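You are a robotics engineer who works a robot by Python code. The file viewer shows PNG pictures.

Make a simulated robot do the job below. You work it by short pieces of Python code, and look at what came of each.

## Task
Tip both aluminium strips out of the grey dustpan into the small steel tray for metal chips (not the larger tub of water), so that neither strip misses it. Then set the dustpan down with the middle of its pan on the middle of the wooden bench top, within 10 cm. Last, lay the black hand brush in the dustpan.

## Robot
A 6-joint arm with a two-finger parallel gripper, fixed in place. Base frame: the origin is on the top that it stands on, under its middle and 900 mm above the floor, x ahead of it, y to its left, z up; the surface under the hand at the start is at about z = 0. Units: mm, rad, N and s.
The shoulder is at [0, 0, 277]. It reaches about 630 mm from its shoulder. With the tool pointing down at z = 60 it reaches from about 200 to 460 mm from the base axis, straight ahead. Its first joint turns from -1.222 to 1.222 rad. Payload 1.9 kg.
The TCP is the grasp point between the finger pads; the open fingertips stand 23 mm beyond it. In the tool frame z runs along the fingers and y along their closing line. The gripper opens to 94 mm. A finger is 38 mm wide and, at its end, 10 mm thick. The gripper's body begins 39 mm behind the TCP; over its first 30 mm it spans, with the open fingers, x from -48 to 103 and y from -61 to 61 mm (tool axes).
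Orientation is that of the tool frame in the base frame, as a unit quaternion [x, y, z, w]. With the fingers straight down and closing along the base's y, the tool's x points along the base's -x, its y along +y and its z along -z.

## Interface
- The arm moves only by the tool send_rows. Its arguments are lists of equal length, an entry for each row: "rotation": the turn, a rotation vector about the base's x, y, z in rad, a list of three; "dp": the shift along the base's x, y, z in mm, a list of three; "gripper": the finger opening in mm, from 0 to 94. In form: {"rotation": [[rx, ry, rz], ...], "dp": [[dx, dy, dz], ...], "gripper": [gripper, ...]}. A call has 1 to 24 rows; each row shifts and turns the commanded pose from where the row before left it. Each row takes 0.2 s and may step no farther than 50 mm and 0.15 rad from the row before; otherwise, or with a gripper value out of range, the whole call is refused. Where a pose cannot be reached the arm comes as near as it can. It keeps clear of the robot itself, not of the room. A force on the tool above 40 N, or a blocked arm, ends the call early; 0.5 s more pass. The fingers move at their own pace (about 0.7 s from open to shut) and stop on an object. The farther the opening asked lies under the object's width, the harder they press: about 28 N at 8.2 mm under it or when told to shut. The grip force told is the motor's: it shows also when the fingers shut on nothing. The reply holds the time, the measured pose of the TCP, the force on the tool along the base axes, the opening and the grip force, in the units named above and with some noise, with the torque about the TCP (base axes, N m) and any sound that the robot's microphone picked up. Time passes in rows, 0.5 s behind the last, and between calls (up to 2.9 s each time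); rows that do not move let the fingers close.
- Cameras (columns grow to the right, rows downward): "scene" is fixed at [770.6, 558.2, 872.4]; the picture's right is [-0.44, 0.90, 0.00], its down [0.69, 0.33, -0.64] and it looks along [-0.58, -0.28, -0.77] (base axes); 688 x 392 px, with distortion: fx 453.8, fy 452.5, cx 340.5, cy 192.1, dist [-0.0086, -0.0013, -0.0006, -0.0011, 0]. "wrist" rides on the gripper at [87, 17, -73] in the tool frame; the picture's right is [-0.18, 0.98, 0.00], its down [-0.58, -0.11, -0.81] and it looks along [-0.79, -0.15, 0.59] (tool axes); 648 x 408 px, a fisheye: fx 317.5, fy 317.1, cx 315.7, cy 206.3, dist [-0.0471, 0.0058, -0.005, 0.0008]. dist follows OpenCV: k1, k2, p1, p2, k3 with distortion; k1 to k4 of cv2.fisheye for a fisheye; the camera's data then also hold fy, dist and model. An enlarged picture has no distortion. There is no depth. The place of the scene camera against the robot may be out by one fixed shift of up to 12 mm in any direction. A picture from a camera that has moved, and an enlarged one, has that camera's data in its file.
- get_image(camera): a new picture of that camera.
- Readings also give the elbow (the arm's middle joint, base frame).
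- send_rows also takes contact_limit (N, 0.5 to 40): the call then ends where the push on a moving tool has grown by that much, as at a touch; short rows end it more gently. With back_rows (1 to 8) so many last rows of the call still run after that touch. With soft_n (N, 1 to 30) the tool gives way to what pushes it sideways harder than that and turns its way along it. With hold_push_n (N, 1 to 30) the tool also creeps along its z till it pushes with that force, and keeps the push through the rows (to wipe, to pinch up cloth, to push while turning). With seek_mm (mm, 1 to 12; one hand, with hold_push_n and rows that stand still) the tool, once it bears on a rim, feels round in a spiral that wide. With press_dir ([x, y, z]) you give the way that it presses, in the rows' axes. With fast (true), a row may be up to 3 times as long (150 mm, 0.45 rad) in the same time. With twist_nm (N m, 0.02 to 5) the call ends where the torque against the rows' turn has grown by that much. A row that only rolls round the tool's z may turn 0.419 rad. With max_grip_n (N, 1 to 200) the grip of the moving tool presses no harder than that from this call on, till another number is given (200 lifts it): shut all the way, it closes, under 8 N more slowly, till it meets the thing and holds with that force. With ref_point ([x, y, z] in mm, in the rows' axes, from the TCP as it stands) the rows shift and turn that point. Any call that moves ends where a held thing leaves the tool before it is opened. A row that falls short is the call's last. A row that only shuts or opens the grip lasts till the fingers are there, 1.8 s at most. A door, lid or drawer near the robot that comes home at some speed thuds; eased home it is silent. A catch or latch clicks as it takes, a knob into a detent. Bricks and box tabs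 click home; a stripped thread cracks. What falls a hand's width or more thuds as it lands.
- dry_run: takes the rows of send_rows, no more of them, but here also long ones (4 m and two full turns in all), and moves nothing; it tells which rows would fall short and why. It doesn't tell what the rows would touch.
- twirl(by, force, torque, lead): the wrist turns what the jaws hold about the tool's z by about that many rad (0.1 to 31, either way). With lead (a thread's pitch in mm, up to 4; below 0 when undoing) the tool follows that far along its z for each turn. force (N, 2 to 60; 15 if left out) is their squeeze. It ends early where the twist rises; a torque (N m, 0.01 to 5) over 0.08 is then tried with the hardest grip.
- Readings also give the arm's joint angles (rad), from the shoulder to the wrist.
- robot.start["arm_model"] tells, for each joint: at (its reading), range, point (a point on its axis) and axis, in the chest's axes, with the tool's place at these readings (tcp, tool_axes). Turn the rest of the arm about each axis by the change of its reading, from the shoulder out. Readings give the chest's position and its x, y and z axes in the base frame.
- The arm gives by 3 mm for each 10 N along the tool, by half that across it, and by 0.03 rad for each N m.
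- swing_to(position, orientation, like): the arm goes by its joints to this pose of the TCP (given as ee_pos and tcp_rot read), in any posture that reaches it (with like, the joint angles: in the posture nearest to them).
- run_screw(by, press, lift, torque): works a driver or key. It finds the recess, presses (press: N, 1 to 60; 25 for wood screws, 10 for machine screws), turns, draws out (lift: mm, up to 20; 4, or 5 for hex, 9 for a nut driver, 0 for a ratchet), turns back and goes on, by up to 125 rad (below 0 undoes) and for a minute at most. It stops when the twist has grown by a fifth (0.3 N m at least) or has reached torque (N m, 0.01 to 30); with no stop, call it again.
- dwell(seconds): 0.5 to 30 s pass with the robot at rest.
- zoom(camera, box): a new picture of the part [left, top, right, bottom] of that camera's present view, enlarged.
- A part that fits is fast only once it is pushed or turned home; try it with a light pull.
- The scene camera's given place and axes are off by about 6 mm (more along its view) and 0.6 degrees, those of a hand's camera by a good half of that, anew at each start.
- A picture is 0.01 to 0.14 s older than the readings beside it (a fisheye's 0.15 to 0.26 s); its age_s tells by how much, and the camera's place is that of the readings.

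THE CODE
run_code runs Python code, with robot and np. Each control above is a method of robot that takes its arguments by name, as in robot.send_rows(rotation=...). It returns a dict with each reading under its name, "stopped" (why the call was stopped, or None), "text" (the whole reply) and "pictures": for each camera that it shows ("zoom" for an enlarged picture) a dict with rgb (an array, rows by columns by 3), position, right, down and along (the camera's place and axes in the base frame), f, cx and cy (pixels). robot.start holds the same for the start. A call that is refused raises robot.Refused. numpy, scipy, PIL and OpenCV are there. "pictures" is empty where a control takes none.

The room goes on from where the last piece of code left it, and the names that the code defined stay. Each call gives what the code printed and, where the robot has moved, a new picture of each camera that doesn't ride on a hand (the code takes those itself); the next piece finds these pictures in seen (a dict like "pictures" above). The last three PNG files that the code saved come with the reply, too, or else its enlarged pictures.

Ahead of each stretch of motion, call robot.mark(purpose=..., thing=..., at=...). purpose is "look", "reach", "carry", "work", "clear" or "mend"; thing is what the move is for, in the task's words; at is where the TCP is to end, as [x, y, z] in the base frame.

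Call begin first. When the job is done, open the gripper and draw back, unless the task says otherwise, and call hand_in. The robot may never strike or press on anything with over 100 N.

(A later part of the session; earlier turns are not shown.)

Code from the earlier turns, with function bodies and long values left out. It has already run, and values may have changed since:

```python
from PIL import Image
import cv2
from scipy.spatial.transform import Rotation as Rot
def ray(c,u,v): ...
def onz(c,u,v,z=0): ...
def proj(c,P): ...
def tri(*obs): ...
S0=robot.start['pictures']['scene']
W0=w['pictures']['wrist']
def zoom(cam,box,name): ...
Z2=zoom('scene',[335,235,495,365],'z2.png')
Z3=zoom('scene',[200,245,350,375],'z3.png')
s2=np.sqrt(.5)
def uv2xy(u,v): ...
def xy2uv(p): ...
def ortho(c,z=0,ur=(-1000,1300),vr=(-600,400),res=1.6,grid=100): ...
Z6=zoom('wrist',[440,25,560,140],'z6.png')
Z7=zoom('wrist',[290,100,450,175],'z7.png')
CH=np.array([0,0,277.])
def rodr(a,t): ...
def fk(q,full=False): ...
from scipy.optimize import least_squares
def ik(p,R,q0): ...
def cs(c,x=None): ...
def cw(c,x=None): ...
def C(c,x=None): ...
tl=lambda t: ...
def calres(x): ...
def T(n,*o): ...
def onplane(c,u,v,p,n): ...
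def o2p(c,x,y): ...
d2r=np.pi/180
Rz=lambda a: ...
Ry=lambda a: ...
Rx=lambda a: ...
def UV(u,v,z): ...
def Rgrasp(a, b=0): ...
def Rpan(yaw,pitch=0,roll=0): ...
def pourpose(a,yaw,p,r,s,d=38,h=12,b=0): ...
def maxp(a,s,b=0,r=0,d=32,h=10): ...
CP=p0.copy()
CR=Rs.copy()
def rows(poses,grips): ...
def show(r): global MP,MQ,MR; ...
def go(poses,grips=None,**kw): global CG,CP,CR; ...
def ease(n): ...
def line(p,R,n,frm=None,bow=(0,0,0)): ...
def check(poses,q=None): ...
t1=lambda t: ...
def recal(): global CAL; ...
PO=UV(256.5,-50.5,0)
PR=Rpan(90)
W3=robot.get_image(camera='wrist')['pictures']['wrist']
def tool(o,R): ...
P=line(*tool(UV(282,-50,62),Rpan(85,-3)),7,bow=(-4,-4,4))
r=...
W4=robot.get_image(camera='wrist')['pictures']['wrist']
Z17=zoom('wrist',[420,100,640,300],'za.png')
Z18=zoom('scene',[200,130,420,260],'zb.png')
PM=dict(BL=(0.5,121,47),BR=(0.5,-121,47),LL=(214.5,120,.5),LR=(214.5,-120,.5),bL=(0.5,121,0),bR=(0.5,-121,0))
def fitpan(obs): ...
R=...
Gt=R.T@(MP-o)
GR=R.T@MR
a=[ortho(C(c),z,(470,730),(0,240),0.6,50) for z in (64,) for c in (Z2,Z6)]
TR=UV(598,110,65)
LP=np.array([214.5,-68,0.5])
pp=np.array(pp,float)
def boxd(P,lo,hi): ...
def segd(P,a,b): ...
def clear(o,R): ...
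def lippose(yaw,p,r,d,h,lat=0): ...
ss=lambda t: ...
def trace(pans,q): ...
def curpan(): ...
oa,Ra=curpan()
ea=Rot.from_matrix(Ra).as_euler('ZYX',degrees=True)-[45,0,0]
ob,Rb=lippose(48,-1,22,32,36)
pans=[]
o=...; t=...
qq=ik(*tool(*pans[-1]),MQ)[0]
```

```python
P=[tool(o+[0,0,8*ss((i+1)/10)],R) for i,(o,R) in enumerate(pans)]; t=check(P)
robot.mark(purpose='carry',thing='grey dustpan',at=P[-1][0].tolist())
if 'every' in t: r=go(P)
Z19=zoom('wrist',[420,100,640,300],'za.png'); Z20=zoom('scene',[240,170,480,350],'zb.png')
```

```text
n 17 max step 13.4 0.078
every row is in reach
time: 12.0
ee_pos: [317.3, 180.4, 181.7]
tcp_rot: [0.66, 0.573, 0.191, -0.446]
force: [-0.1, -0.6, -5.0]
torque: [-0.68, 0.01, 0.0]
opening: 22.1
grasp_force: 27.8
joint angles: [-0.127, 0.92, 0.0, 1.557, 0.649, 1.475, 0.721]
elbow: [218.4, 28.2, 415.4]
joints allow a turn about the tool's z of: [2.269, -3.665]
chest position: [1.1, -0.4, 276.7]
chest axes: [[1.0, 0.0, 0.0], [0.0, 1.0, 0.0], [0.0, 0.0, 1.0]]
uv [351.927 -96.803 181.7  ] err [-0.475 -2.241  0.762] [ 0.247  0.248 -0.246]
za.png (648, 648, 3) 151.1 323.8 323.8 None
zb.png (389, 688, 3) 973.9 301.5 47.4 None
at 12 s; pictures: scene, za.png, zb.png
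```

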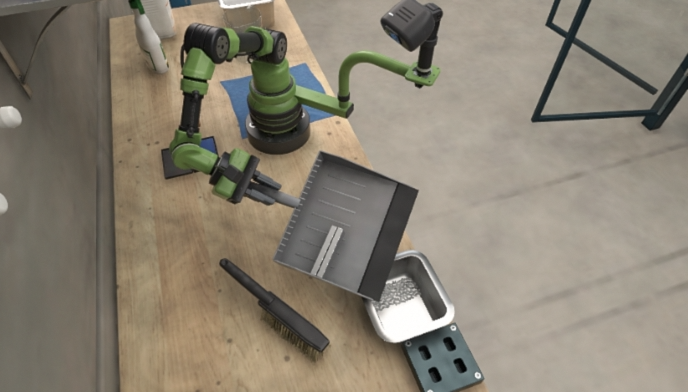

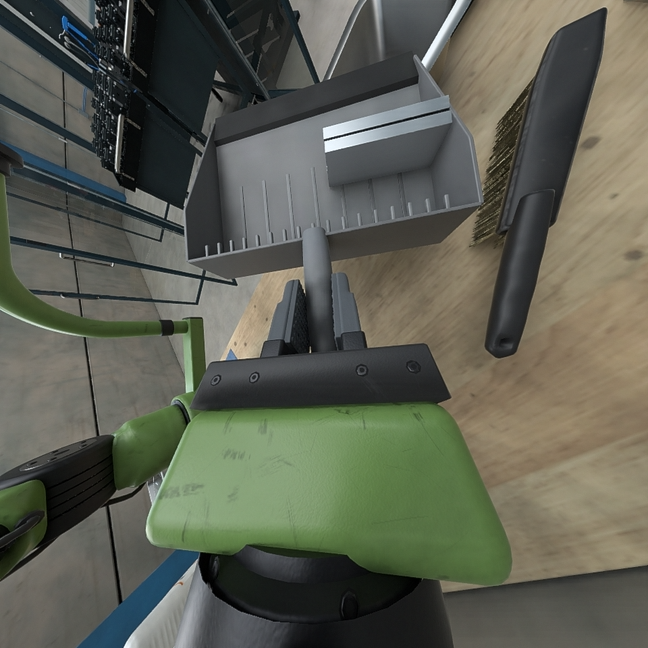

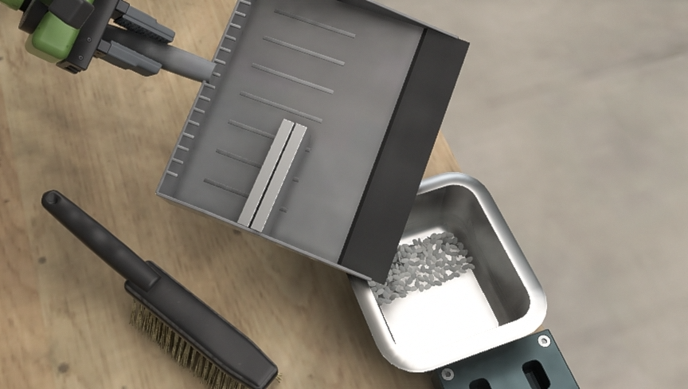

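```python
S3=seen['scene']
o,R=fitpan([(Z19,'BL',187,262),(Z19,'BR',482,203),(Z19,'LL',215,119),(Z19,'LR',412,53),(Z20,'BR',157,194),(Z20,'LL',470,43),(Z20,'LR',385,285),(S3,'BL',320,152)])
Gt=R.T@(MP-o); GR=R.T@MR
for a in [((Z19,323,128),(Z20,294,121)),((Z19,325,151),(Z20,283,119))]: print(R.T@(T('s',*a)-o))
import math,time
def sim(prof,mu,ridge=True,mul=None,h0=.04,h1=.016,mus=.4):
    # two 10x35 mm blocks on the pan's profile, in the pouring plane; lip at x=0, rim at z=0
    mul=mul or mu; a,b=.005,.0175; I=(a*a+b*b)/3; dt=1e-4; k=6e4; c=300
    B=[[-.131,h0+.003+b,0,0,0,0],[-.1195,h0+.003+b,0,0,0,0]]; out=[None,None]; rim=[None,None]
    ts=np.arange(0,len(prof)*.2+1.5,dt); th=np.interp(ts,np.arange(len(prof))*.2,prof)*d2r
    th=np.convolve(np.r_[np.full(1500,th[0]),th],np.ones(1500)/1500,'valid')[:len(ts)]; om=np.gradient(th,dt); hh=h0+(h1-h0)*th/th[-1]; hv=np.gradient(hh,dt)
    th,om,hh,hv=th.tolist(),om.tolist(),hh.tolist(),hv.tolist()
    for n in range(len(ts)):
        C_,S_=math.cos(th[n]),math.sin(th[n]); F=[[0,-9.81,0],[0,-9.81,0]]
        for i,(x,z,q,vx,vz,w) in enumerate(B):
            if out[i]: continue
            cq,sq=math.cos(q),math.sin(q)
            for ex,ez in((a,b),(a,-b),(-a,b),(-a,-b)):
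                rx,rz=ex*cq-ez*sq,ex*sq+ez*cq; px,pz=x+rx,z+rz-hh[n]; ux,uz=vx-w*rz,vz+w*rx
                lx,lz=px*C_-pz*S_,px*S_+pz*C_
                if lx<0:
                    if lx<-.045 or not ridge: s,hg,m=0,.003,mu
                    elif lx<-.041: s,hg,m=.7,.003+.7*(lx+.045),mul
                    else: s,hg,m=-.13,.0058-.13*(lx+.041),mul
                    nn=1/math.hypot(1,s); pen=(hg-lz)*nn
                    if 0<pen<.004:
                        nx,nz=(-s*C_+S_)*nn,(s*S_+C_)*nn; wx,wz=ux-om[n]*pz,uz+om[n]*px-hv[n]
                        fn=max(0,k*pen-c*(wx*nx+wz*nz)); vt=wx*nz-wz*nx; ft=-max(-m*fn,min(m*fn,1200*vt))
                        fx,fz=fn*nx+ft*nz,fn*nz-ft*nx; F[i][0]+=fx;F[i][1]+=fz;F[i][2]+=rx*fz-rz*fx
            pts=[(lx*C_+lz*S_,-lx*S_+lz*C_+hh[n],0,0,mul,None) for lx,lz in(((-.041,.0058),(0,.0005)) if ridge else ((0,.003),))]
            if not out[1-i]:
                X,Z,Q,VX,VZ,W=B[1-i]; cQ,sQ=math.cos(Q),math.sin(Q)
                for ex,ez in((a,b),(a,-b),(-a,b),(-a,-b)):
                    rx,rz=ex*cQ-ez*sQ,ex*sQ+ez*cQ; pts.append((X+rx,Z+rz,VX-W*rz,VZ+W*rx,mus,(rx,rz)))
            for px,pz,ux,uz,m,oth in pts:
                rx,rz=px-x,pz-z; lx,lz=rx*cq+rz*sq,-rx*sq+rz*cq; p1,p2=a-abs(lx),b-abs(lz)
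                if p1>0 and p2>0:
                    if p1<p2: g=-math.copysign(1,lx); nx,nz,pen=g*cq,g*sq,p1
                    else: g=-math.copysign(1,lz); nx,nz,pen=-g*sq,g*cq,p2
                    wx,wz=vx-w*rz-ux,vz+w*rx-uz; fn=max(0,k*pen-.5*c*(wx*nx+wz*nz)); vt=wx*nz-wz*nx; ft=-max(-m*fn,min(m*fn,600*vt))
                    fx,fz=fn*nx+ft*nz,fn*nz-ft*nx; F[i][0]+=fx;F[i][1]+=fz;F[i][2]+=rx*fz-rz*fx
                    if oth: F[1-i][0]-=fx;F[1-i][1]-=fz;F[1-i][2]-=oth[0]*fz-oth[1]*fx
        for i,s in enumerate(B):
            if out[i]: continue
            s[3]+=F[i][0]*dt;s[4]+=F[i][1]*dt;s[5]+=F[i][2]/I*dt;s[0]+=s[3]*dt;s[1]+=s[4]*dt;s[2]+=s[5]*dt
            if s[1]<0 and not rim[i]: rim[i]=round(s[0]*1e3)
            if s[1]<-.05: out[i]=(round(th[n]/d2r),rim[i],round(s[0]*1e3),round(s[3],2))
        if all(out): break
    return [o or ('stuck',round(s[0]*1e3)) for o,s in zip(out,B)]
t0=time.time()
for n in (8,12,20):
    for mu,ridge,mul in ((.25,True,None),(.35,True,None),(.4,True,.8),(.3,False,None)):
        print(n,mu,ridge,mul,sim(np.r_[0,ease(n)*47],mu,ridge,mul))
print(time.time()-t0)
```

```text
res [2.1 0.5 2.6 0.5 0.6 1.  1.6 2.7]
pan o [381.149 -31.675 123.524] ypr [48.93   1.425 22.287]
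Gt [-69.724   2.205  60.114] change [0.051 2.931 0.076]
LL [439.213 203.673 164.149]
LR [605.145  56.069  73.156]
s xyz [317.9 342.5 158. ] uv [467.   17.4 158. ] [0.8, 0.8]
[ 92.488 -16.083  46.324]
s xyz [315.8 330.4 151.6] uv [457.   10.3 151.6] [1.1, 1.1]
[ 80.759 -15.928  39.092]
8 0.25 True None [(38, 42, 72, 0.75), (37, 20, 40, 0.43)]
8 0.35 True None [(38, 30, 49, 0.5), (41, 22, 44, 0.47)]
8 0.4 True 0.8 [(37, 20, 41, 0.52), ('stuck', -28)]
8 0.3 False None [(38, 46, 76, 0.7), (37, 36, 65, 0.62)]
12 0.25 True None [(31, 39, 64, 0.57), (30, 29, 53, 0.49)]
12 0.35 True None [(31, 29, 52, 0.48), (47, 17, 39, 0.49)]
12 0.4 True 0.8 [(32, 22, 37, 0.3), ('stuck', -4)]
12 0.3 False None [(30, 48, 74, 0.6), (30, 39, 64, 0.51)]
20 0.25 True None [(25, 41, 63, 0.49), (25, 30, 51, 0.43)]
20 0.35 True None [(26, 30, 51, 0.43), (47, 16, 37, 0.47)]
20 0.4 True 0.8 [(41, 18, 31, 0.34), ('stuck', 2)]
20 0.3 False None [(25, 45, 66, 0.49), (25, 37, 56, 0.39)]
3.531864643096924
at 12 s; pictures: none, as the robot has not moved
```

```python
oa,Ra=curpan(); ea=Rot.from_matrix(Ra).as_euler('ZYX',degrees=True)-[45,0,0]; La=oa+Ra@LP; print(ea,xy2uv(La))
pit=[2,3.5,5.5,8,11,14.5,18.5,23,27.5,32,36.5,40.5,44,46,47]
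Lb=TR-Rz(32+45)@[38,-2,0]+[0,0,20]; pans=[]
for i,p in enumerate(pit):
    k=ss((i+1)/6); R=Rpan(ea[0]+(34-ea[0])*k-4*p/47,p,ea[2]+(11-ea[2])*k-3*p/47); L=La+(Lb-La)*k
    pans.append((L-R@LP,R))
trace(pans,MQ); P=[tool(*x) for x in pans]; t=check(P)
```

```text
[49.17   1.689 22.058] [570.319  89.685  90.982]
[349. -89. 181.] [47.9  2.  21.1] [-0.14  0.88  1.64  0.71  1.41  0.7 ] 0.0 [ 71.   6.  53. 152. 211. 345.]
[338. -74. 186.] [44.9  3.5 19. ] [-0.16  0.79  1.82  0.84  1.28  0.66] 0.0 [ 72.   7.  65. 139. 211. 349.]
[327. -52. 192.] [41.1  5.5 16.2] [-0.21  0.67  2.01  1.02  1.12  0.61] 0.0 [ 73.   8.  81. 125. 215. 354.]
[317. -30. 200.] [37.3  8.  13.4] [-0.3   0.56  2.17  1.22  0.97  0.58] 0.0 [ 74.   9.  98. 115. 222. 359.]
[313. -10. 210.] [34.2 11.  11.1] [-0.4   0.45  2.25  1.34  0.83  0.66] 0.0 [ 75.  10. 112. 112. 230. 363.]
[317.   2. 225.] [32.8 14.5 10.1] [-0.48  0.37  2.23  1.27  0.72  0.9 ] 0.0 [ 76.  11. 113. 116. 238. 369.]
[324.   9. 242.] [32.4 18.5  9.8] [-0.55  0.32  2.13  1.01  0.68  1.27] 0.0 [ 76.  11. 113. 124. 245. 378.]
[335.  18. 261.] [32.  23.   9.5] [-0.62  0.3   2.    0.68  0.71  1.67] 0.0 [ 77.  12. 113. 134. 254. 389.]
[346.  27. 278.] [31.7 27.5  9.2] [-0.69  0.31  1.84  0.39  0.82  1.97] 0.0 [ 77.  12. 113. 147. 264. 401.]
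[359.  37. 295.] [31.3 32.   9. ] [-0.75  0.36  1.66  0.15  0.99  2.17] 0.0 [ 78.  13. 113. 160. 275. 414.]
[373.  47. 310.] [30.9 36.5  8.7] [-0.8   0.43  1.44 -0.04  1.2   2.28] 0.0 [ 78.  13. 113. 175. 287. 428.]
[386.  57. 322.] [30.6 40.5  8.4] [-0.85  0.52  1.2  -0.19  1.42  2.31] 0.0 [ 79.  14. 113. 188. 298. 441.]
[399.  65. 332.] [30.3 44.   8.2] [-0.88  0.63  0.94 -0.34  1.67  2.29] 0.0 [ 80.  15. 113. 200. 308. 453.]
[406.  70. 337.] [30.1 46.   8.1] [-0.9   0.72  0.74 -0.45  1.86  2.25] 0.0 [ 80.  15. 114. 207. 314. 460.]
[410.  73. 340.] [30. 47.  8.] [-0.91  0.79  0.59 -0.52  1.99  2.2 ] 0.0 [ 80.  15. 114. 211. 317. 463.]
n 15 max step 25.7 0.09
every row is in reach
at 12 s; pictures: scene
```

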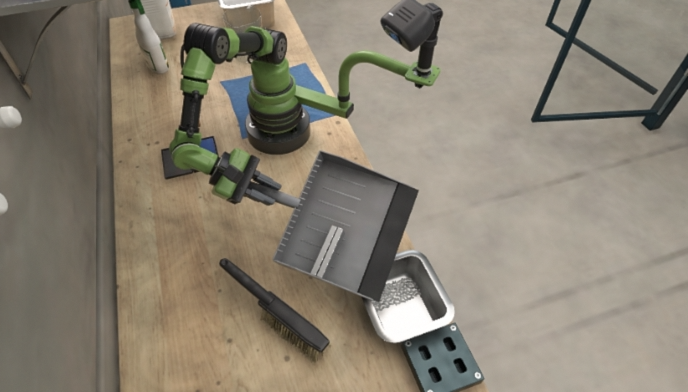

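```python
ex=[3,6,7,7,6,5,4,4,3,3,2,1,0,0,0]
P=[tool(o+[0,0,e],R) for (o,R),e in zip(pans,ex)]
robot.mark(purpose='work',thing='tip the aluminium strips from the dustpan into the small steel tray',at=P[-1][0].tolist())
r=go(P)
Z21=zoom('wrist',[420,100,640,300],'za.png'); Z22=zoom('scene',[320,215,490,355],'zb.png')
```

```text
time: 15.5
ee_pos: [237.6, 338.9, 340.2]
tcp_rot: [0.819, 0.564, 0.046, -0.092]
force: [-0.3, -0.2, -2.6]
torque: [-0.14, 0.02, -0.02]
opening: 22.1
grasp_force: 28.5
joint angles: [-0.899, 0.754, 0.0, 0.661, -0.475, 1.927, 2.222]
elbow: [118.9, 150.7, 448.7]
joints allow a turn about the tool's z of: [0.698, -5.061]
chest position: [1.1, -0.4, 276.7]
chest axes: [[1.0, 0.0, 0.0], [0.0, 1.0, 0.0], [0.0, 0.0, 1.0]]
uv [407.647  71.63  340.2  ] err [-0.686 -2.372  0.407] [ 0.948  0.263 -0.027]
za.png (648, 648, 3) 151.1 323.8 323.8 None
zb.png (389, 688, 3) 1250.7 165.3 -63.4 None
at 16 s; pictures: scene, za.png, zb.png
```

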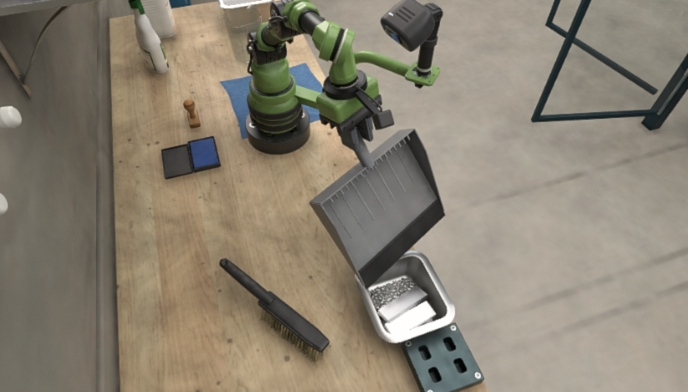

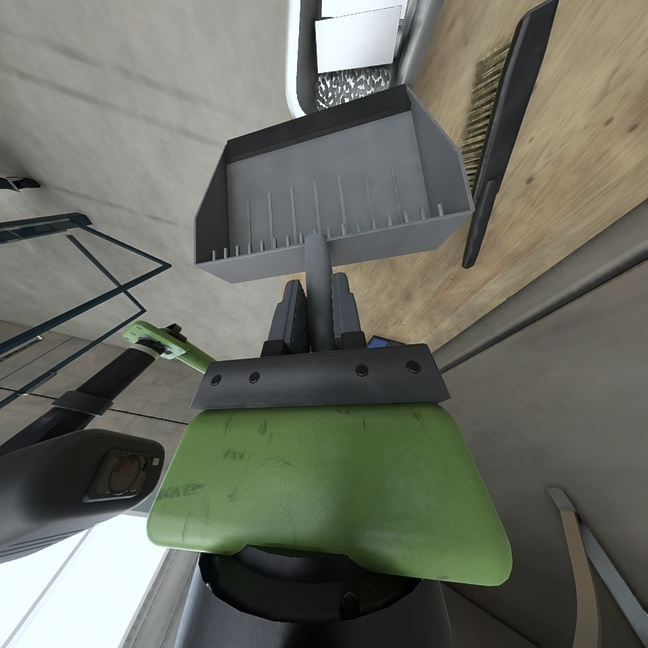

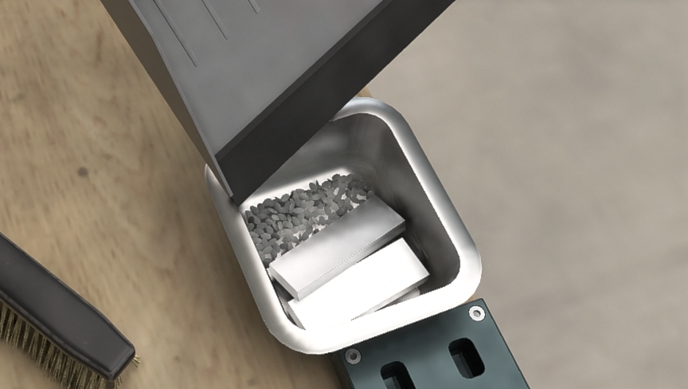

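```python
S4=seen['scene']
o,R=fitpan([(Z21,'BL',195,264),(Z21,'BR',473,210),(Z21,'LL',227,140),(Z21,'LR',405,84),(Z22,'LR',240,206),(S4,'LL',445,214),(S4,'BR',310,202.5),(S4,'BL',413.5,128.5)])
Gt=R.T@(MP-o); GR=R.T@MR; print('a',np.degrees(np.arctan2(GR[0,2],-GR[2,2])),clear(o,R))
print('far end',xy2uv(onz(C(S0),109.5,18.5)),xy2uv(onz(C(S0),200,3.5)),'sides',xy2uv(onz(C(S0),120,391)),xy2uv(onz(C(S0),400,222)),xy2uv(onz(C(S0),486,391)))
print('near end',xy2uv(onz(C(W0),552,199)),xy2uv(onz(C(W0),566,190)))
a=ortho(C(S0),0,(-150,750),(-470,220),0.8,50)
b=ortho(C(W0),0,(800,1300),(-200,300),0.8,50)
Image.fromarray(a).save('o1.png'); Image.fromarray(b).save('o2.png')
T('brush hroot',(Z7,341,388),(Z3,336,167)); T('brush tip',(Z7,38,386),(Z3,180,46),(Z19,498,358))
T('head end',(Z19,604,8),(Z3,482,317)); T('head end2',(Z19,554,37),(Z3,505,285))
Image.fromarray(np.vstack([ortho(C(c),58,(380,700),(-250,-30),0.5,20) for c in (Z3,Z19)])).save('o3.png')
```

```text
res [ 2.7  4.9  3.5  1.6  4.3  1.6 11.9  3.1]
pan o [402.215  73.869 248.454] ypr [31.952 48.232 11.506]
Gt [-66.148   8.021  63.34 ] change [1.716 2.223 0.608]
LL [476.73  258.813 104.739]
LR [570.893  40.372  72.852]
a 59.058421502550445 [ 72.765   7.765 116.063 207.396 308.603 451.659]
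far end [-803.097 -438.233    0.   ] [-806.198 -106.628    0.   ] sides [ 584.538 -445.96     0.   ] [398.169 198.842   0.   ] [805.076 192.727   0.   ]
near end [1191.915   32.538    0.   ] [1195.595   92.999    0.   ]
brush hroot xyz [474.5 279.3  65.2] uv [ 533.  -138.    65.2] [0.2, 0.2]
brush tip xyz [443.8 134.4  65.7] uv [ 408.9 -218.8   65.7] [0.3, 0.4, 0.7]
head end xyz [515.9 409.   54.8] uv [654.  -75.6  54.8] [1.3, 1.3]
head end2 xyz [492.  411.9  53.8] uv [639.2 -56.6  53.8] [0.6, 0.6]
at 16 s; pictures: o1.png, o2.png, o3.png
```

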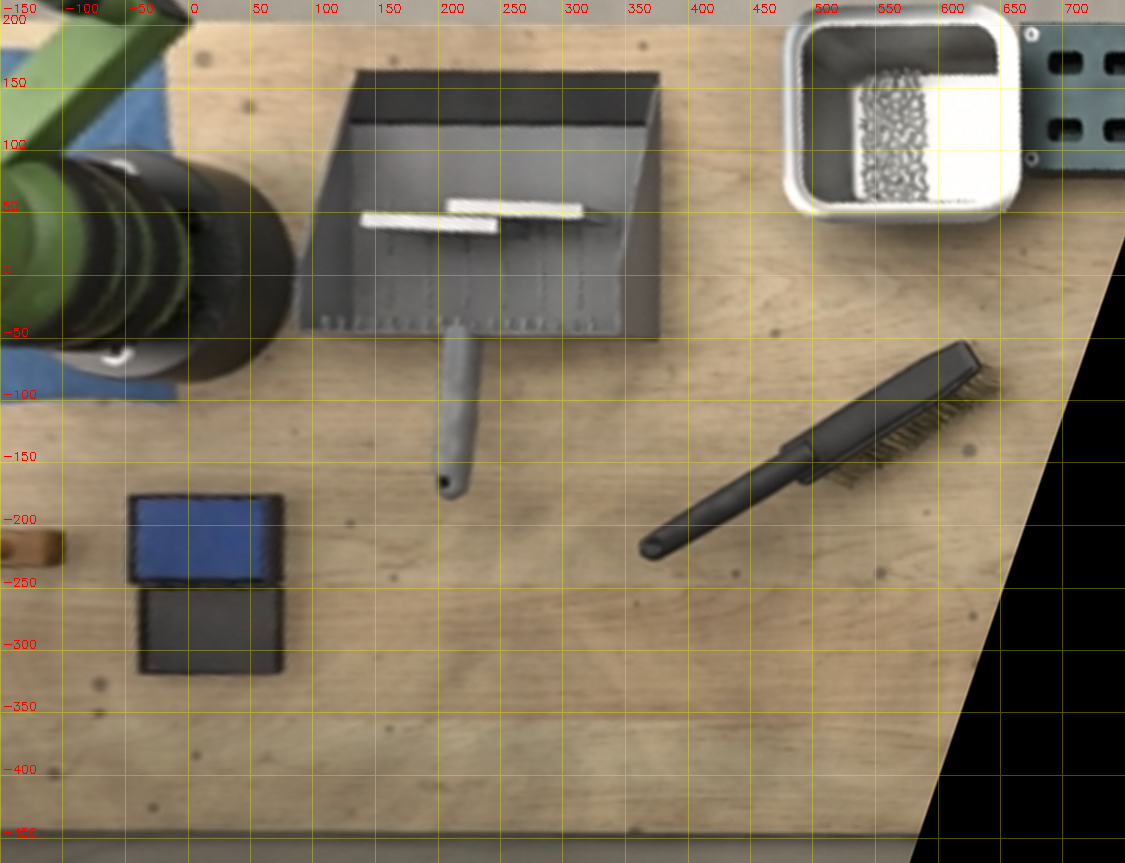

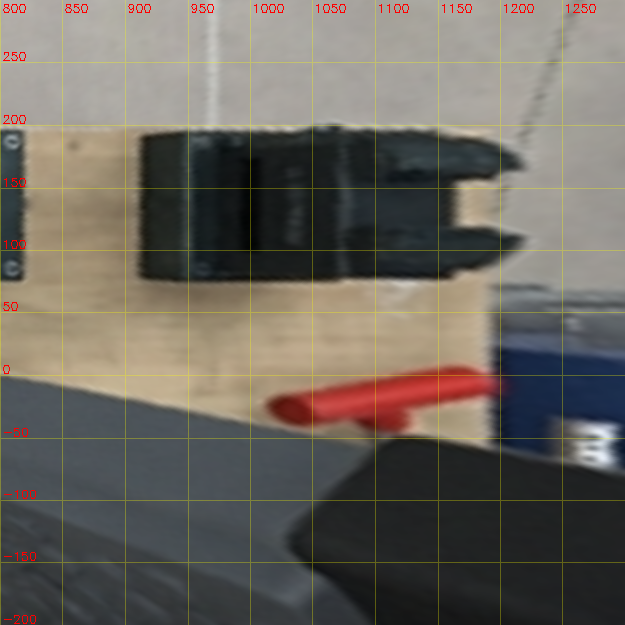

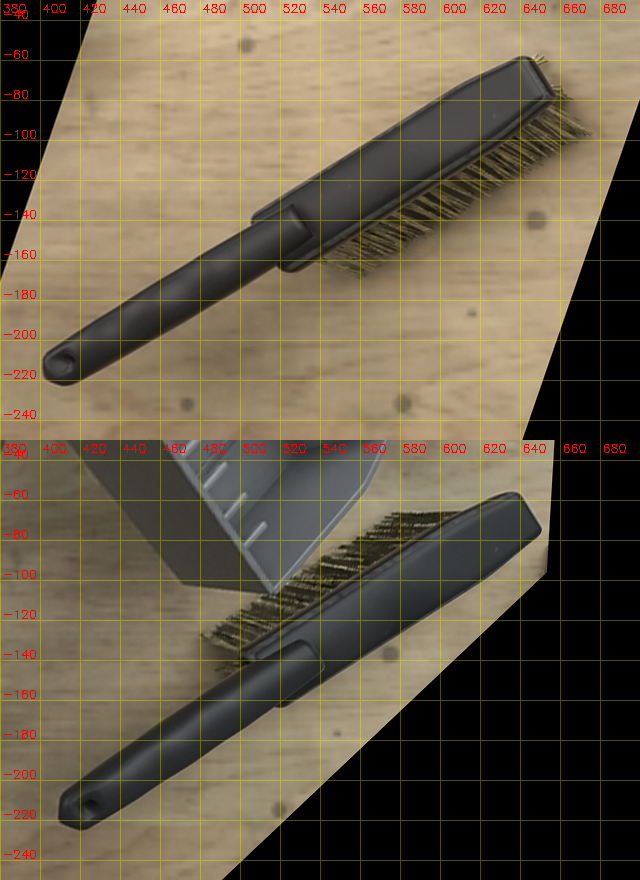

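```python
o,R=fitpan([(Z21,'BL',195,264),(Z21,'BR',473,210),(Z21,'LL',227,140),(Z21,'LR',405,84),(Z22,'LR',240,206),(S4,'LL',445,214),(S4,'bR',310,202.5),(S4,'BL',413.5,128.5)])
Gt=R.T@(MP-o); GR=R.T@MR; print('a',np.degrees(np.arctan2(GR[0,2],-GR[2,2])),clear(o,R))
MID=np.array([194,-124.])
for yaw in (40,45,50,55,60,65,70,75,80):
    best=None; R=Rpan(yaw)
    for u in range(185,250,2):
        for v in range(-150,-70,2):
            o=UV(u,v,0)-R@[107,0,0]; d=np.hypot(u-194,v+124)
            if best and d>=best[0]: continue
            p,Rt=tool(o,R); wc=p-167*Rt[:,2]; c=clear(o,R)
            if c[4]>14 and c[5]>18 and np.linalg.norm(wc-CH)<445: best=(round(d),u,v,c.round(0),np.linalg.norm(wc-CH).round(0))
    print(yaw,best)
```

```text
res [0.7 0.7 0.8 2.  1.4 0.8 1.3 1.1]
pan o [403.151  78.296 248.211] ypr [31.497 49.204  9.193]
Gt [-69.409   1.715  60.876] change [-1.97   0.902 -0.47 ]
LL [473.496 260.232  98.675]
LR [572.524  43.056  73.623]
a 59.93523314201704 [ 73.574   8.574 117.614 204.588 309.342 457.538]
40 (7, 201, -126, array([  0., 229.,  80., 113.,  15.,  20.]), np.float64(359.0))
45 (6, 199, -120, array([  0., 218.,  92., 113.,  15.,  19.]), np.float64(371.0))
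50 (11, 203, -118, array([  0., 204.,  96., 118.,  21.,  18.]), np.float64(386.0))
55 (15, 203, -112, array([  0., 191., 103., 120.,  20.,  19.]), np.float64(397.0))
60 (22, 209, -108, array([  0., 177., 102., 127.,  24.,  19.]), np.float64(409.0))
65 (28, 205, -98, array([  0., 171., 101., 126.,  16.,  18.]), np.float64(415.0))
70 (36, 211, -92, array([  0., 161.,  89., 127.,  19.,  19.]), np.float64(426.0))
75 (46, 213, -82, array([  0., 157.,  85., 124.,  16.,  18.]), np.float64(432.0))
80 (57, 221, -74, array([  0., 152.,  70., 123.,  20.,  18.]), np.float64(443.0))
at 16 s; pictures: none, as the robot has not moved
```

```python
oa,Ra=curpan(); ea=Rot.from_matrix(Ra).as_euler('ZYX',degrees=True)-[45,0,0]
RF=Rpan(50); OF=UV(206,-116,0)-RF@[107,0,0]
pb,_=tool(OF+[0,0,36],Rpan(50,-1)); pans=[]
for t in ease(17):
    R=Rpan(ea[0]+(50-ea[0])*t+8*4*t*(1-t),ea[1]+(-1-ea[1])*(1-(1-t)**1.3),ea[2]*(1-t))
    p=CP+(pb-CP)*t+UV(45,-45,35)*4*t*(1-t)
    pans.append((p-R@Gt,R))
trace(pans,MQ); P=[tool(*x) for x in pans]; t=check(P)
```

```text
code26:6: RuntimeWarning: invalid value encountered in scalar power
  R=Rpan(ea[0]+(50-ea[0])*t+8*4*t*(1-t),ea[1]+(-1-ea[1])*(1-(1-t)**1.3),ea[2]*(1-t))
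[408.  65. 338.] [31.8 49.   8.3] [-0.88  0.73  0.71 -0.46  1.88  2.21] 0.0 [ 73.   8. 111. 201. 305. 457.]
[401.  44. 333.] [33.8 46.3  8. ] [-0.82  0.63  0.94 -0.33  1.68  2.17] 0.0 [ 75.  10. 102. 191. 289. 449.]
[389.  12. 324.] [36.9 41.9  7.4] [-0.71  0.53  1.18 -0.16  1.47  2.03] 0.0 [ 79.  15.  91. 178. 264. 432.]
[376. -18. 314.] [39.6 37.6  6.8] [-0.59  0.47  1.36 -0.    1.33  1.84] 0.0 [ 82.  20.  84. 169. 241. 409.]
[361. -47. 303.] [42.1 33.4  6.2] [-0.47  0.43  1.5   0.14  1.26  1.61] 0.0 [ 85.  24.  79. 163. 218. 383.]
[344. -74. 290.] [44.3 29.3  5.7] [-0.34  0.42  1.61  0.27  1.23  1.36] 0.0 [ 88.  27.  77. 159. 196. 354.]
[326. -99. 276.] [46.2 25.4  5.1] [-0.21  0.44  1.69  0.36  1.24  1.11] 0.0 [ 90.  30.  76. 155. 175. 324.]
[ 306. -123.  261.] [47.8 21.6  4.5] [-0.08  0.47  1.75  0.42  1.28  0.87] 0.0 [ 91.  33.  74. 150. 155. 292.]
[ 284. -145.  244.] [49.1 17.9  3.9] [0.04 0.53 1.79 0.45 1.33 0.65] 0.0 [ 91.  42.  70. 145. 135. 259.]
[ 261. -165.  226.] [50.1 14.4  3.4] [0.16 0.6  1.8  0.44 1.39 0.45] 0.0 [ 90.  58.  62. 139. 116. 226.]
[ 236. -184.  207.] [50.8 11.1  2.8] [0.27 0.68 1.8  0.41 1.45 0.28] 0.0 [ 87.  77.  52. 132.  98. 193.]
[ 209. -201.  187.] [51.2  7.9  2.2] [0.39 0.78 1.77 0.36 1.51 0.14] 0.0 [ 83.  98.  45. 125.  81. 160.]
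[ 181. -216.  165.] [51.3  5.   1.6] [0.5  0.88 1.73 0.3  1.57 0.01] 0.0 [ 76. 121.  45. 117.  65. 127.]
[ 151. -230.  142.] [51.1  2.4  1.1] [ 0.6   0.99  1.66  0.23  1.62 -0.09] 0.0 [ 67. 147.  53. 113.  51.  93.]
[ 119. -242.  117.] [50.6  0.2  0.5] [ 0.71  1.1   1.57  0.14  1.68 -0.18] 0.0 [ 54. 175.  67. 104.  36.  58.]
[  98. -249.  102.] [50.2 -0.8  0.1] [ 0.77  1.18  1.5   0.09  1.72 -0.23] 0.0 [ 41. 193.  77. 100.  25.  36.]
numpy/linalg/_linalg.py:2431: RuntimeWarning: invalid value encountered in det
  r = _umath_linalg.det(a, signature=signature)
Traceback (most recent call last):
  File "code26", line 9, in <module>
    trace(pans,MQ); P=[tool(*x) for x in pans]; t=check(P)
    ~~~~~^^^^^^^^^
  File "code19", line 17, in trace
    p,Rt=tool(o,R); q,e=ik(p,Rt,q); print(xy2uv(p).round(0),(Rot.from_matrix(R).as_euler('ZYX',degrees=True)-[45,0,0]).round(1),q.round(2),round(e,1),clear(o,R).round(0))
                        ~~^^^^^^^^
  File "code6", line 18, in ik
    s=least_squares(f,np.clip(q0,RG[:,0]+1e-6,RG[:,1]-1e-6),bounds=(RG[:,0],RG[:,1]),max_nfev=60)
  File "code6", line 17, in f
    a,b=fk(q); return np.r_[a-p,200*Rot.from_matrix(b@R.T).as_rotvec()]
                                    ~~~~~~~~~~~~~~~^^^^^^^
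numpy.linalg.LinAlgError: SVD did not converge
at 16 s; pictures: none, as the robot has not moved
```

```python
pans=[]
for t in np.clip(ease(17),0,1):
    R=Rpan(ea[0]+(50-ea[0])*t+8*4*t*(1-t),ea[1]+(-1-ea[1])*(1-(1-t)**1.55),ea[2]*(1-t))
    p=CP+(pb-CP)*t+UV(40,-40,35)*4*t*(1-t)
    pans.append((p-R@Gt,R))
print(np.min([clear(*x) for x in pans],axis=0)); P=[tool(*x) for x in pans]; t=check(P)
robot.mark(purpose='carry',thing='grey dustpan',at=tool(OF,RF)[0].tolist())
if 'every' in t: r=go(P)
Z23=zoom('wrist',[420,100,640,300],'za.png'); Z24=zoom('scene',[150,105,360,255],'zb.png')
```

```text
[36.     8.458 51.408 99.224 21.393 27.033]
n 17 max step 41.3 0.108
every row is in reach
time: 21.2
ee_pos: [240.4, -113.8, 95.3]
tcp_rot: [0.581, 0.638, 0.342, -0.372]
force: [0.0, 0.3, -2.4]
torque: [-0.38, -0.07, 0.05]
opening: 22.1
grasp_force: 28.4
joint angles: [0.796, 1.199, 0.0, 1.477, 0.065, 1.726, -0.241]
elbow: [176.4, -174.5, 347.5]
joints allow a turn about the tool's z of: [3.142, -2.618]
chest position: [1.1, -0.4, 276.7]
chest axes: [[1.0, 0.0, 0.0], [0.0, 1.0, 0.0], [0.0, 0.0, 1.0]]
uv [  89.52  -250.457   95.3  ] err [-1.047 -0.504 -0.356] [-0.232  0.03   0.391]
za.png (648, 648, 3) 151.1 323.8 323.8 None
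zb.png (389, 688, 3) 1171.4 564.7 225.3 None
at 21 s; pictures: scene, za.png, zb.png
```

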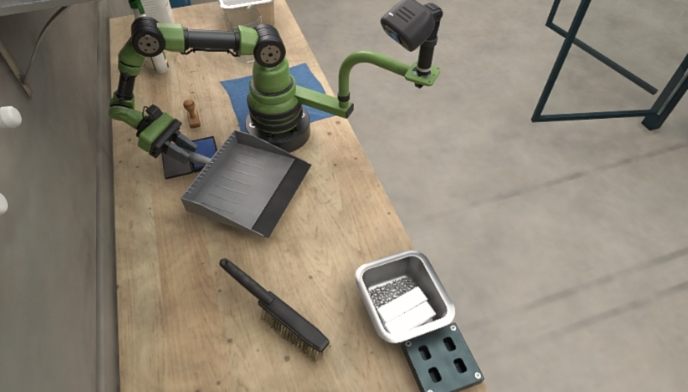

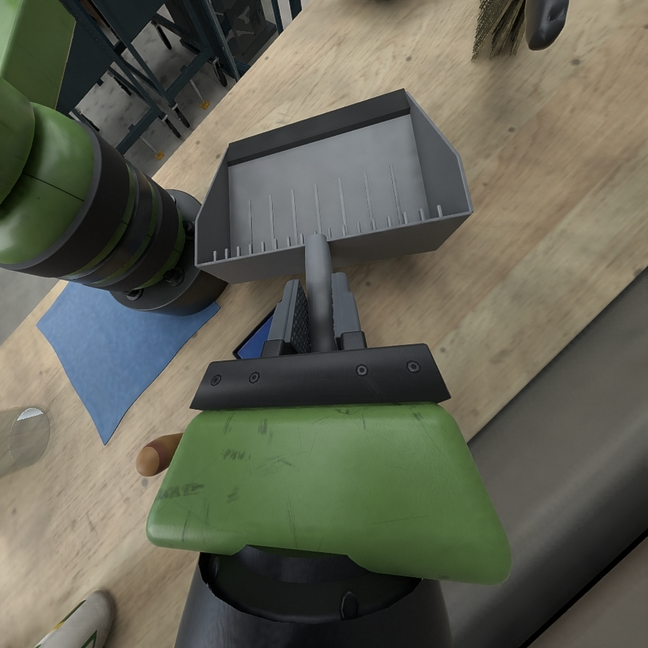

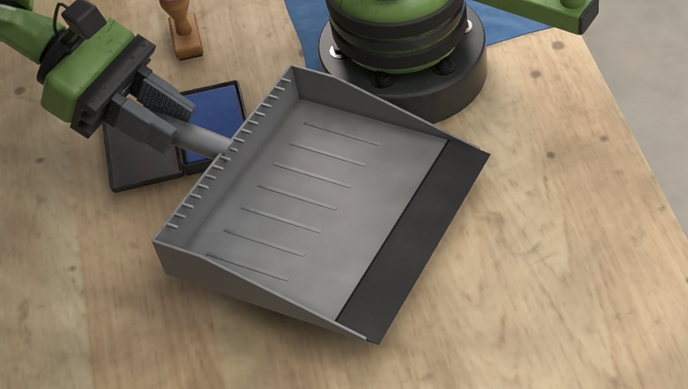

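```python
o,R=fitpan([(Z23,'BL',195,265),(Z23,'BR',472,212),(Z23,'LL',229,143),(Z23,'LR',404,88),(Z24,'LR',379,345),(Z24,'LL',490,154),(Z24,'bR',164,274),(Z24,'BR',152,241),(Z24,'BL',292,65)])
Gt=R.T@(MP-o); GR=R.T@MR; print(clear(o,R))
pt,Rt=tool(OF,RF); print(pt-CP,Rot.from_matrix(Rt@CR.T).as_rotvec()/d2r)
P=line(pt+[0,0,6],Rt,6)+[(pt+[0,0,z],Rt) for z in (4,2,0,-1.5,-3)]
t=check(P)
robot.mark(purpose='carry',thing='grey dustpan',at=pt.tolist())
if 'every' in t and np.linalg.norm(pt-CP)<45: r=go(P,contact_limit=4)
Z25=zoom('wrist',[420,100,640,300],'za.png'); Z26=zoom('scene',[150,105,360,255],'zb.png')
```

```text
res [0.7 1.  0.8 1.2 1.2 1.1 1.3 0.4 1.3]
pan o [ 135.051 -196.6     34.522] ypr [49.639 -0.057  0.028]
Gt [-70.464  -0.155  60.848] change [-0.028  0.714 -0.752]
LL [182.523  44.557  35.294]
LR [ 365.399 -110.867   35.177]
[ 34.463 201.58   83.942  98.104  19.231  26.24 ]
[  1.863   0.16  -34.808] [-0.287 -0.004  0.752]
n 11 max step 7.8 0.004
every row is in reach
STOPPED stopped in row 11: the force on the tool changed by as much as was asked; the commanded pose now lies on the row's line, as far along as the tool got
time: 24.1
ee_pos: [243.2, -113.2, 61.9]
tcp_rot: [0.578, 0.64, 0.34, -0.376]
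force: [0.1, -1.4, -0.9]
torque: [-0.25, 0.0, 0.04]
opening: 22.1
grasp_force: 27.8
joint angles: [0.787, 1.328, 0.0, 1.365, 0.066, 1.712, -0.244]
elbow: [178.2, -180.0, 314.2]
joints allow a turn about the tool's z of: [3.142, -2.618]
chest position: [1.1, -0.4, 276.7]
chest axes: [[1.0, 0.0, 0.0], [0.0, 1.0, 0.0], [0.0, 0.0, 1.0]]
stopped in row 11: the force on the tool changed by as much as was asked; the commanded pose now lies on the row's line, as far along as the tool got
uv [  91.924 -252.013   61.9  ] err [0. 0. 0.] [0. 0. 0.]
za.png (648, 648, 3) 151.1 323.8 323.8 None
zb.png (389, 688, 3) 1171.4 564.7 225.3 None
at 24 s; pictures: scene, za.png, zb.png
```

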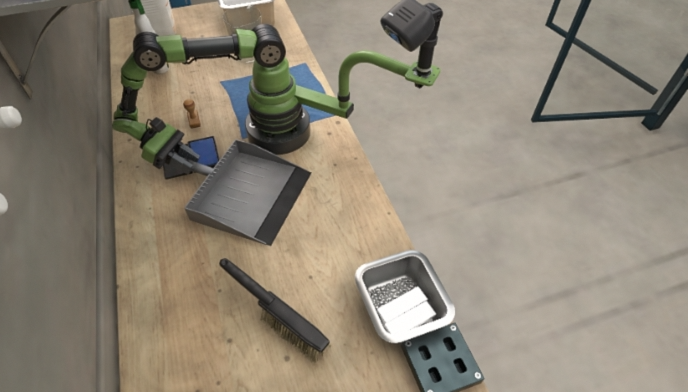

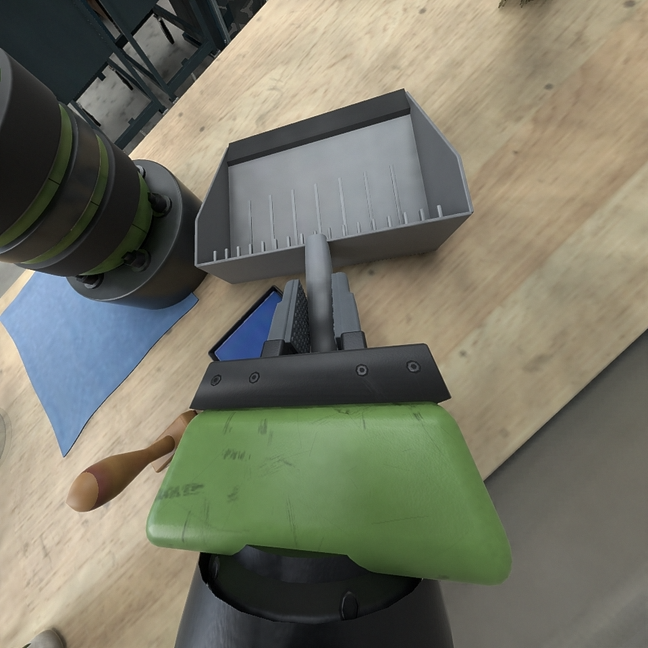

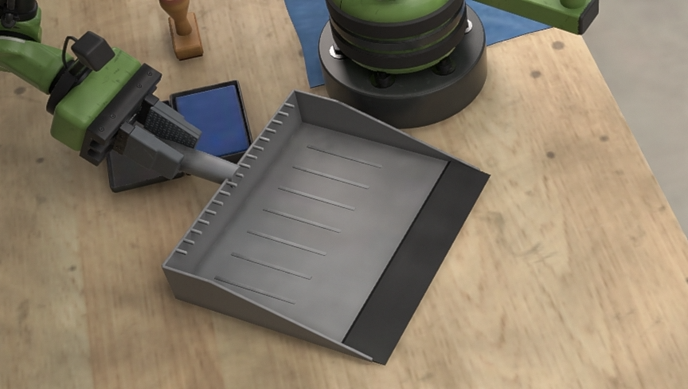

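```python
RB=Rpan(32.7); Rb=RB@Rgrasp(35,-9); Gb=UV(493,-165,59); pgb=Gb-7*Rb[:,2]
print('wc',xy2uv(pgb-167*Rb[:,2]),np.linalg.norm(pgb-167*Rb[:,2]-CH),ik(pgb,Rb,MQ))
pre=pgb-55*Rb[:,2]+[0,0,20]
a0=CP.copy(); A0=CR.copy(); b1=a0-70*CR[:,2]+[0,0,35]; b2=a0+[0,0,110]; b3=pre+UV(-60,-30,45); rv=Rot.from_matrix(Rb@A0.T).as_rotvec()
def bez(cp,t):
    n=len(cp)-1; return sum(math.comb(n,i)*t**i*(1-t)**(n-i)*np.array(c) for i,c in enumerate(cp))
P=[(bez([a0,b1,b2,b3,pre],t),Rot.from_rotvec(rv*ss((t-.12)/.88)).as_matrix()@A0) for t in np.clip(ease(16),0,1)]
q=MQ
for p,R_ in P:
    q,e=ik(p,R_,q); print(xy2uv(p).round(0),q.round(2),round(e,1))
t=check(P)
```

```text
wc [ 396.97  -200.154  199.778] 451.2313959592323 (array([-0.318,  1.452,  0.66 ,  0.509,  0.821,  1.354]), np.float64(1.572852177826852e-13))
[  89. -255.   67.] [ 0.79  1.32  1.36  0.05  1.73 -0.25] 0.0
[  84. -262.   78.] [ 0.81  1.29  1.34  0.01  1.79 -0.25] 0.0
[  81. -268.   96.] [ 0.81  1.25  1.32 -0.03  1.86 -0.26] 0.0
[  85. -270.  112.] [ 0.8   1.19  1.36 -0.02  1.86 -0.24] 0.0
[  98. -269.  125.] [ 0.78  1.12  1.43  0.04  1.8  -0.19] 0.0
[ 118. -264.  137.] [ 0.72  1.04  1.52  0.14  1.7  -0.12] 0.0
[ 146. -257.  146.] [ 0.64  0.96  1.62  0.28  1.57 -0.04] 0.0
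[ 182. -248.  153.] [0.54 0.9  1.69 0.42 1.42 0.06] 0.0
[ 223. -238.  157.] [0.4  0.85 1.74 0.58 1.27 0.18] 0.0
[ 269. -227.  159.] [0.25 0.83 1.73 0.71 1.12 0.32] 0.0
[ 316. -217.  158.] [0.1  0.84 1.66 0.8  0.99 0.49] 0.0
[ 362. -206.  155.] [-0.03  0.89  1.53  0.81  0.88  0.7 ] 0.0
[ 404. -195.  148.] [-0.14  0.97  1.36  0.75  0.81  0.92] 0.0
[ 439. -185.  139.] [-0.22  1.06  1.18  0.65  0.79  1.12] 0.0
[ 454. -180.  132.] [-0.25  1.12  1.08  0.6   0.79  1.2 ] 0.0
[ 459. -178.  129.] [-0.26  1.14  1.05  0.59  0.79  1.22] 0.0
n 16 max step 48.5 0.073
every row is in reach
at 24 s; pictures: scene
```

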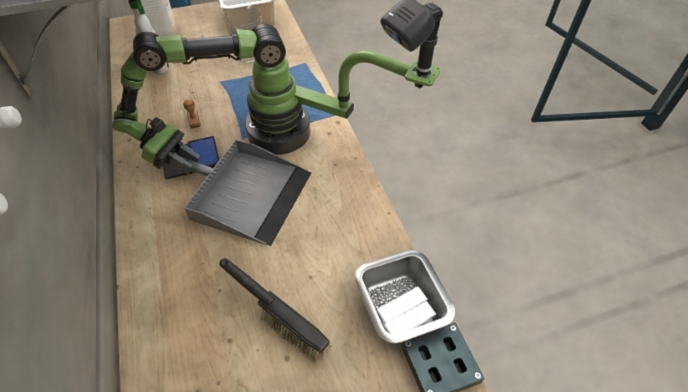

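```python
robot.mark(purpose='clear',thing='grey dustpan',at=a0.tolist())
r=go([(a0,A0)],[44])
P[0]=(a0-7*A0[:,2],A0); P[1]=(a0-17*A0[:,2]+[0,0,6],P[1][1])
robot.mark(purpose='reach',thing='black hand brush',at=pgb.tolist())
r=go(P)
W5=robot.get_image(camera='wrist')['pictures']['wrist']; Image.fromarray(W5['rgb']).resize((1296,816),Image.LANCZOS).save('w.png')
Z27=zoom('scene',[150,130,400,370],'zb.png')
def orthoB(c,z,res=.3):
    xs=np.arange(-120,120,res); ys=np.arange(45,-45,-res); X,Y=np.meshgrid(xs,ys)
    Pw=np.c_[X.ravel(),Y.ravel(),np.zeros(X.size)]@RB.T+[Gb[0],Gb[1],z]
    q=proj(C(c),Pw).astype(np.float32); im=cv2.remap(c['rgb'],q[:,0].reshape(X.shape),q[:,1].reshape(X.shape),cv2.INTER_CUBIC).copy()
    cv2.line(im,(0,150),(800,150),(255,255,0),1); cv2.line(im,(400,0),(400,300),(255,255,0),1); return im
Image.fromarray(np.vstack([orthoB(c,59) for c in (W5,Z3,Z7)])).save('o1.png')
```

```text
time: 24.7
ee_pos: [243.7, -113.8, 62.6]
tcp_rot: [0.578, 0.641, 0.338, -0.376]
force: [-0.4, -1.4, 1.6]
mean force: [0.09, -0.66, 0.95]
torque: [-0.1, 0.01, 0.04]
opening: 43.7
grasp_force: 0.1
joint angles: [0.785, 1.323, 0.0, 1.374, 0.07, 1.705, -0.241]
elbow: [182.0, -181.3, 319.0]
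joints allow a turn about the tool's z of: [3.142, -2.618]
chest position: [1.1, -0.4, 276.7]
chest axes: [[1.0, 0.0, 0.0], [0.0, 1.0, 0.0], [0.0, 0.0, 1.0]]
uv [  91.853 -252.791   62.6  ] err [ 0.5 -0.6  0.7] [-0.186  0.089  0.152]
time: 28.4
ee_pos: [449.0, 199.8, 129.7]
tcp_rot: [0.725, 0.616, 0.278, -0.13]
force: [-0.3, -0.1, -0.3]
torque: [0.02, -0.02, -0.03]
opening: 43.7
grasp_force: 0.1
joint angles: [-0.264, 1.141, 0.0, 1.049, 0.588, 0.794, 1.227]
elbow: [237.4, 63.7, 360.4]
joints allow a turn about the tool's z of: [1.745, -4.189]
chest position: [1.1, -0.4, 276.7]
chest axes: [[1.0, 0.0, 0.0], [0.0, 1.0, 0.0], [0.0, 0.0, 1.0]]
uv [ 458.771 -176.211  129.7  ] err [-0.938  0.922  0.538] [-0.18   0.177  0.191]
zb.png (389, 688, 3) 730.9 449.5 100.2 None
at 28 s; pictures: scene, w.png, zb.png, o1.png
```

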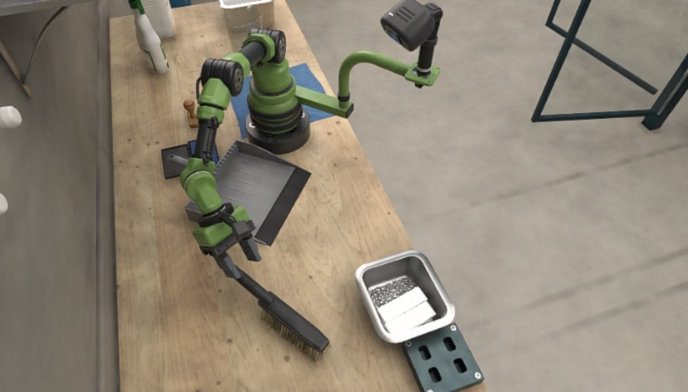

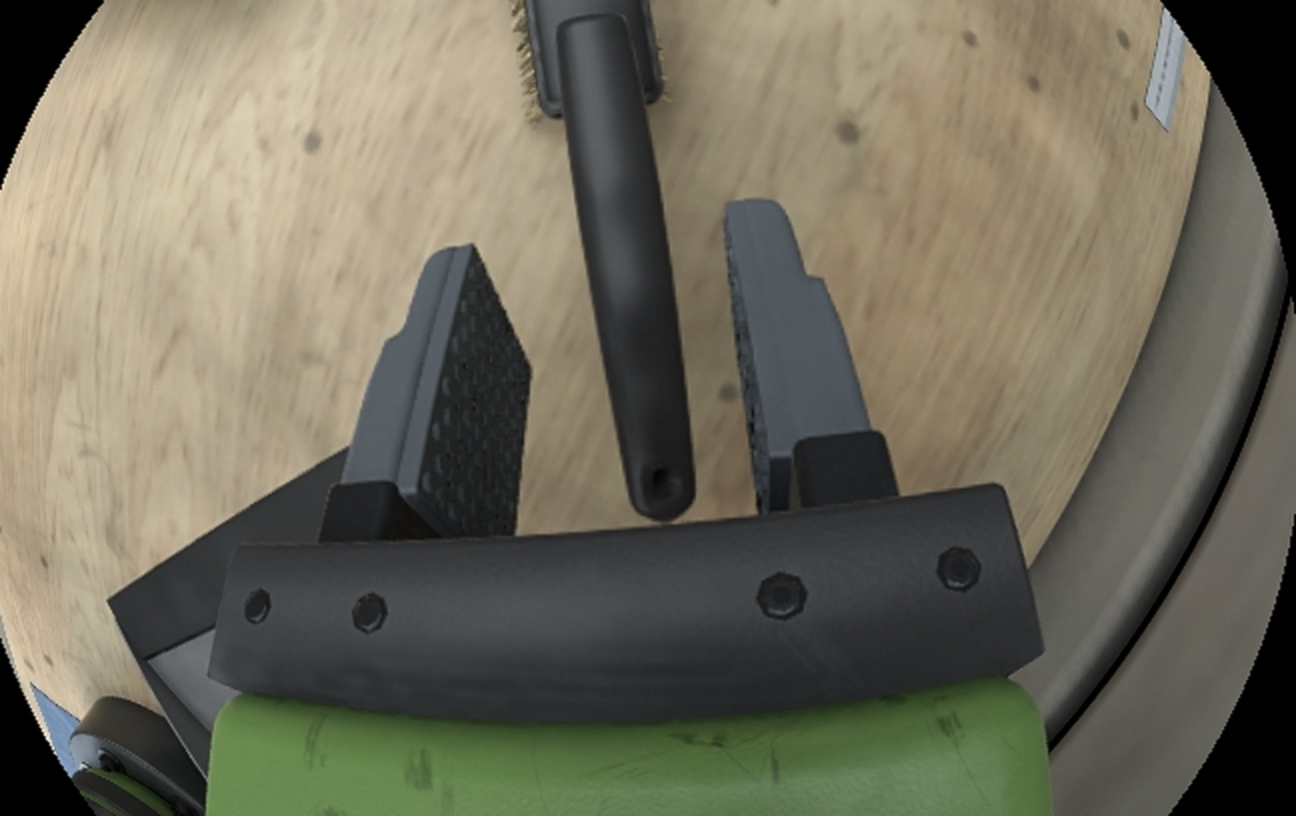

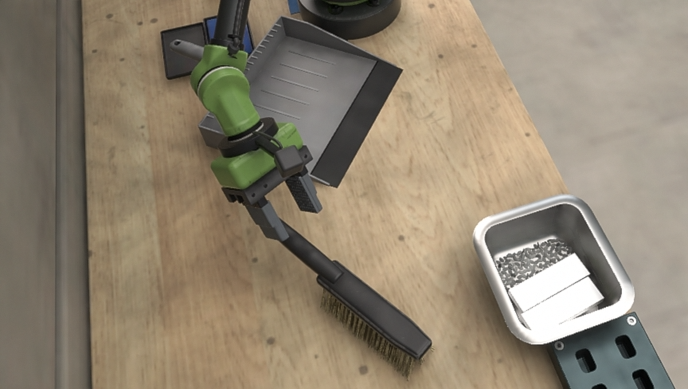

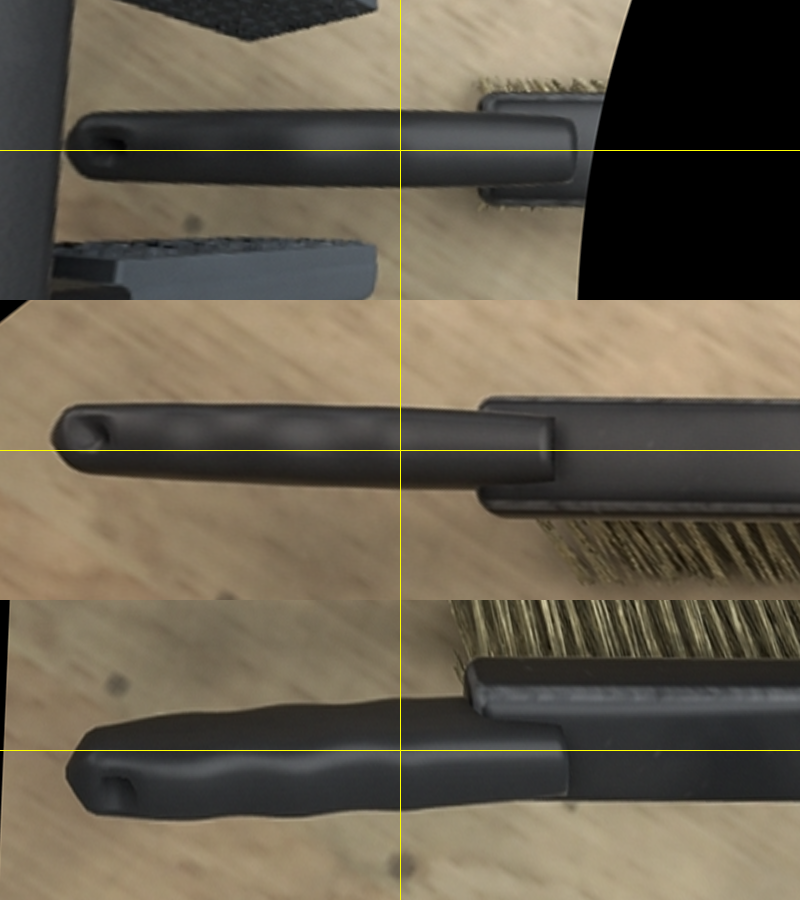

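```python
Gb=UV(493,-165,60)+RB@[-6,.5,0]; Rb=RB@Rgrasp(32,-8); pgb=Gb-8*Rb[:,2]
P=line(pgb,Rb,6); t=check(P)
robot.mark(purpose='reach',thing='black hand brush',at=pgb.tolist())
if 'every' in t:
    r=go(P,list(np.linspace(44,38,6)))
    if not r['stopped'] and np.linalg.norm(r['force'])<5: r=go([(CP,CR)],[0])
Z28=zoom('wrist',[420,100,640,300],'za.png'); Z29=zoom('scene',[200,245,350,375],'zb.png')
```

```text
n 6 max step 18.3 0.015
every row is in reach
time: 30.2
ee_pos: [461.3, 221.6, 67.2]
tcp_rot: [0.735, 0.616, 0.258, -0.119]
force: [-0.1, -0.3, -0.8]
torque: [0.01, -0.02, -0.01]
opening: 38.0
grasp_force: 0.1
joint angles: [-0.319, 1.435, 0.0, 0.663, 0.414, 0.852, 1.426]
elbow: [245.7, 79.7, 288.5]
joints allow a turn about the tool's z of: [1.571, -4.363]
chest position: [1.1, -0.4, 276.7]
chest axes: [[1.0, 0.0, 0.0], [0.0, 1.0, 0.0], [0.0, 0.0, 1.0]]
uv [ 482.883 -169.493   67.2  ] err [-0.384 -0.634  0.482] [ 0.032 -0.226 -0.121]
time: 30.8
ee_pos: [461.3, 221.5, 67.1]
tcp_rot: [0.735, 0.616, 0.258, -0.119]
force: [0.7, -0.5, -0.2]
mean force: [0.07, -0.25, 0.01]
torque: [-0.03, 0.03, 0.02]
opening: 21.9
grasp_force: 27.6
joint angles: [-0.319, 1.435, 0.0, 0.665, 0.412, 0.852, 1.428]
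elbow: [245.7, 79.7, 288.5]
joints allow a turn about the tool's z of: [1.571, -4.363]
chest position: [1.1, -0.4, 276.7]
chest axes: [[1.0, 0.0, 0.0], [0.0, 1.0, 0.0], [0.0, 0.0, 1.0]]
uv [ 482.813 -169.564   67.1  ] err [-0.384 -0.734  0.382] [ 0.032 -0.226 -0.121]
za.png (648, 648, 3) 151.1 323.8 323.8 None
zb.png (389, 688, 3) 1347.7 538.4 -157.7 None
at 31 s; pictures: scene, za.png, zb.png
```

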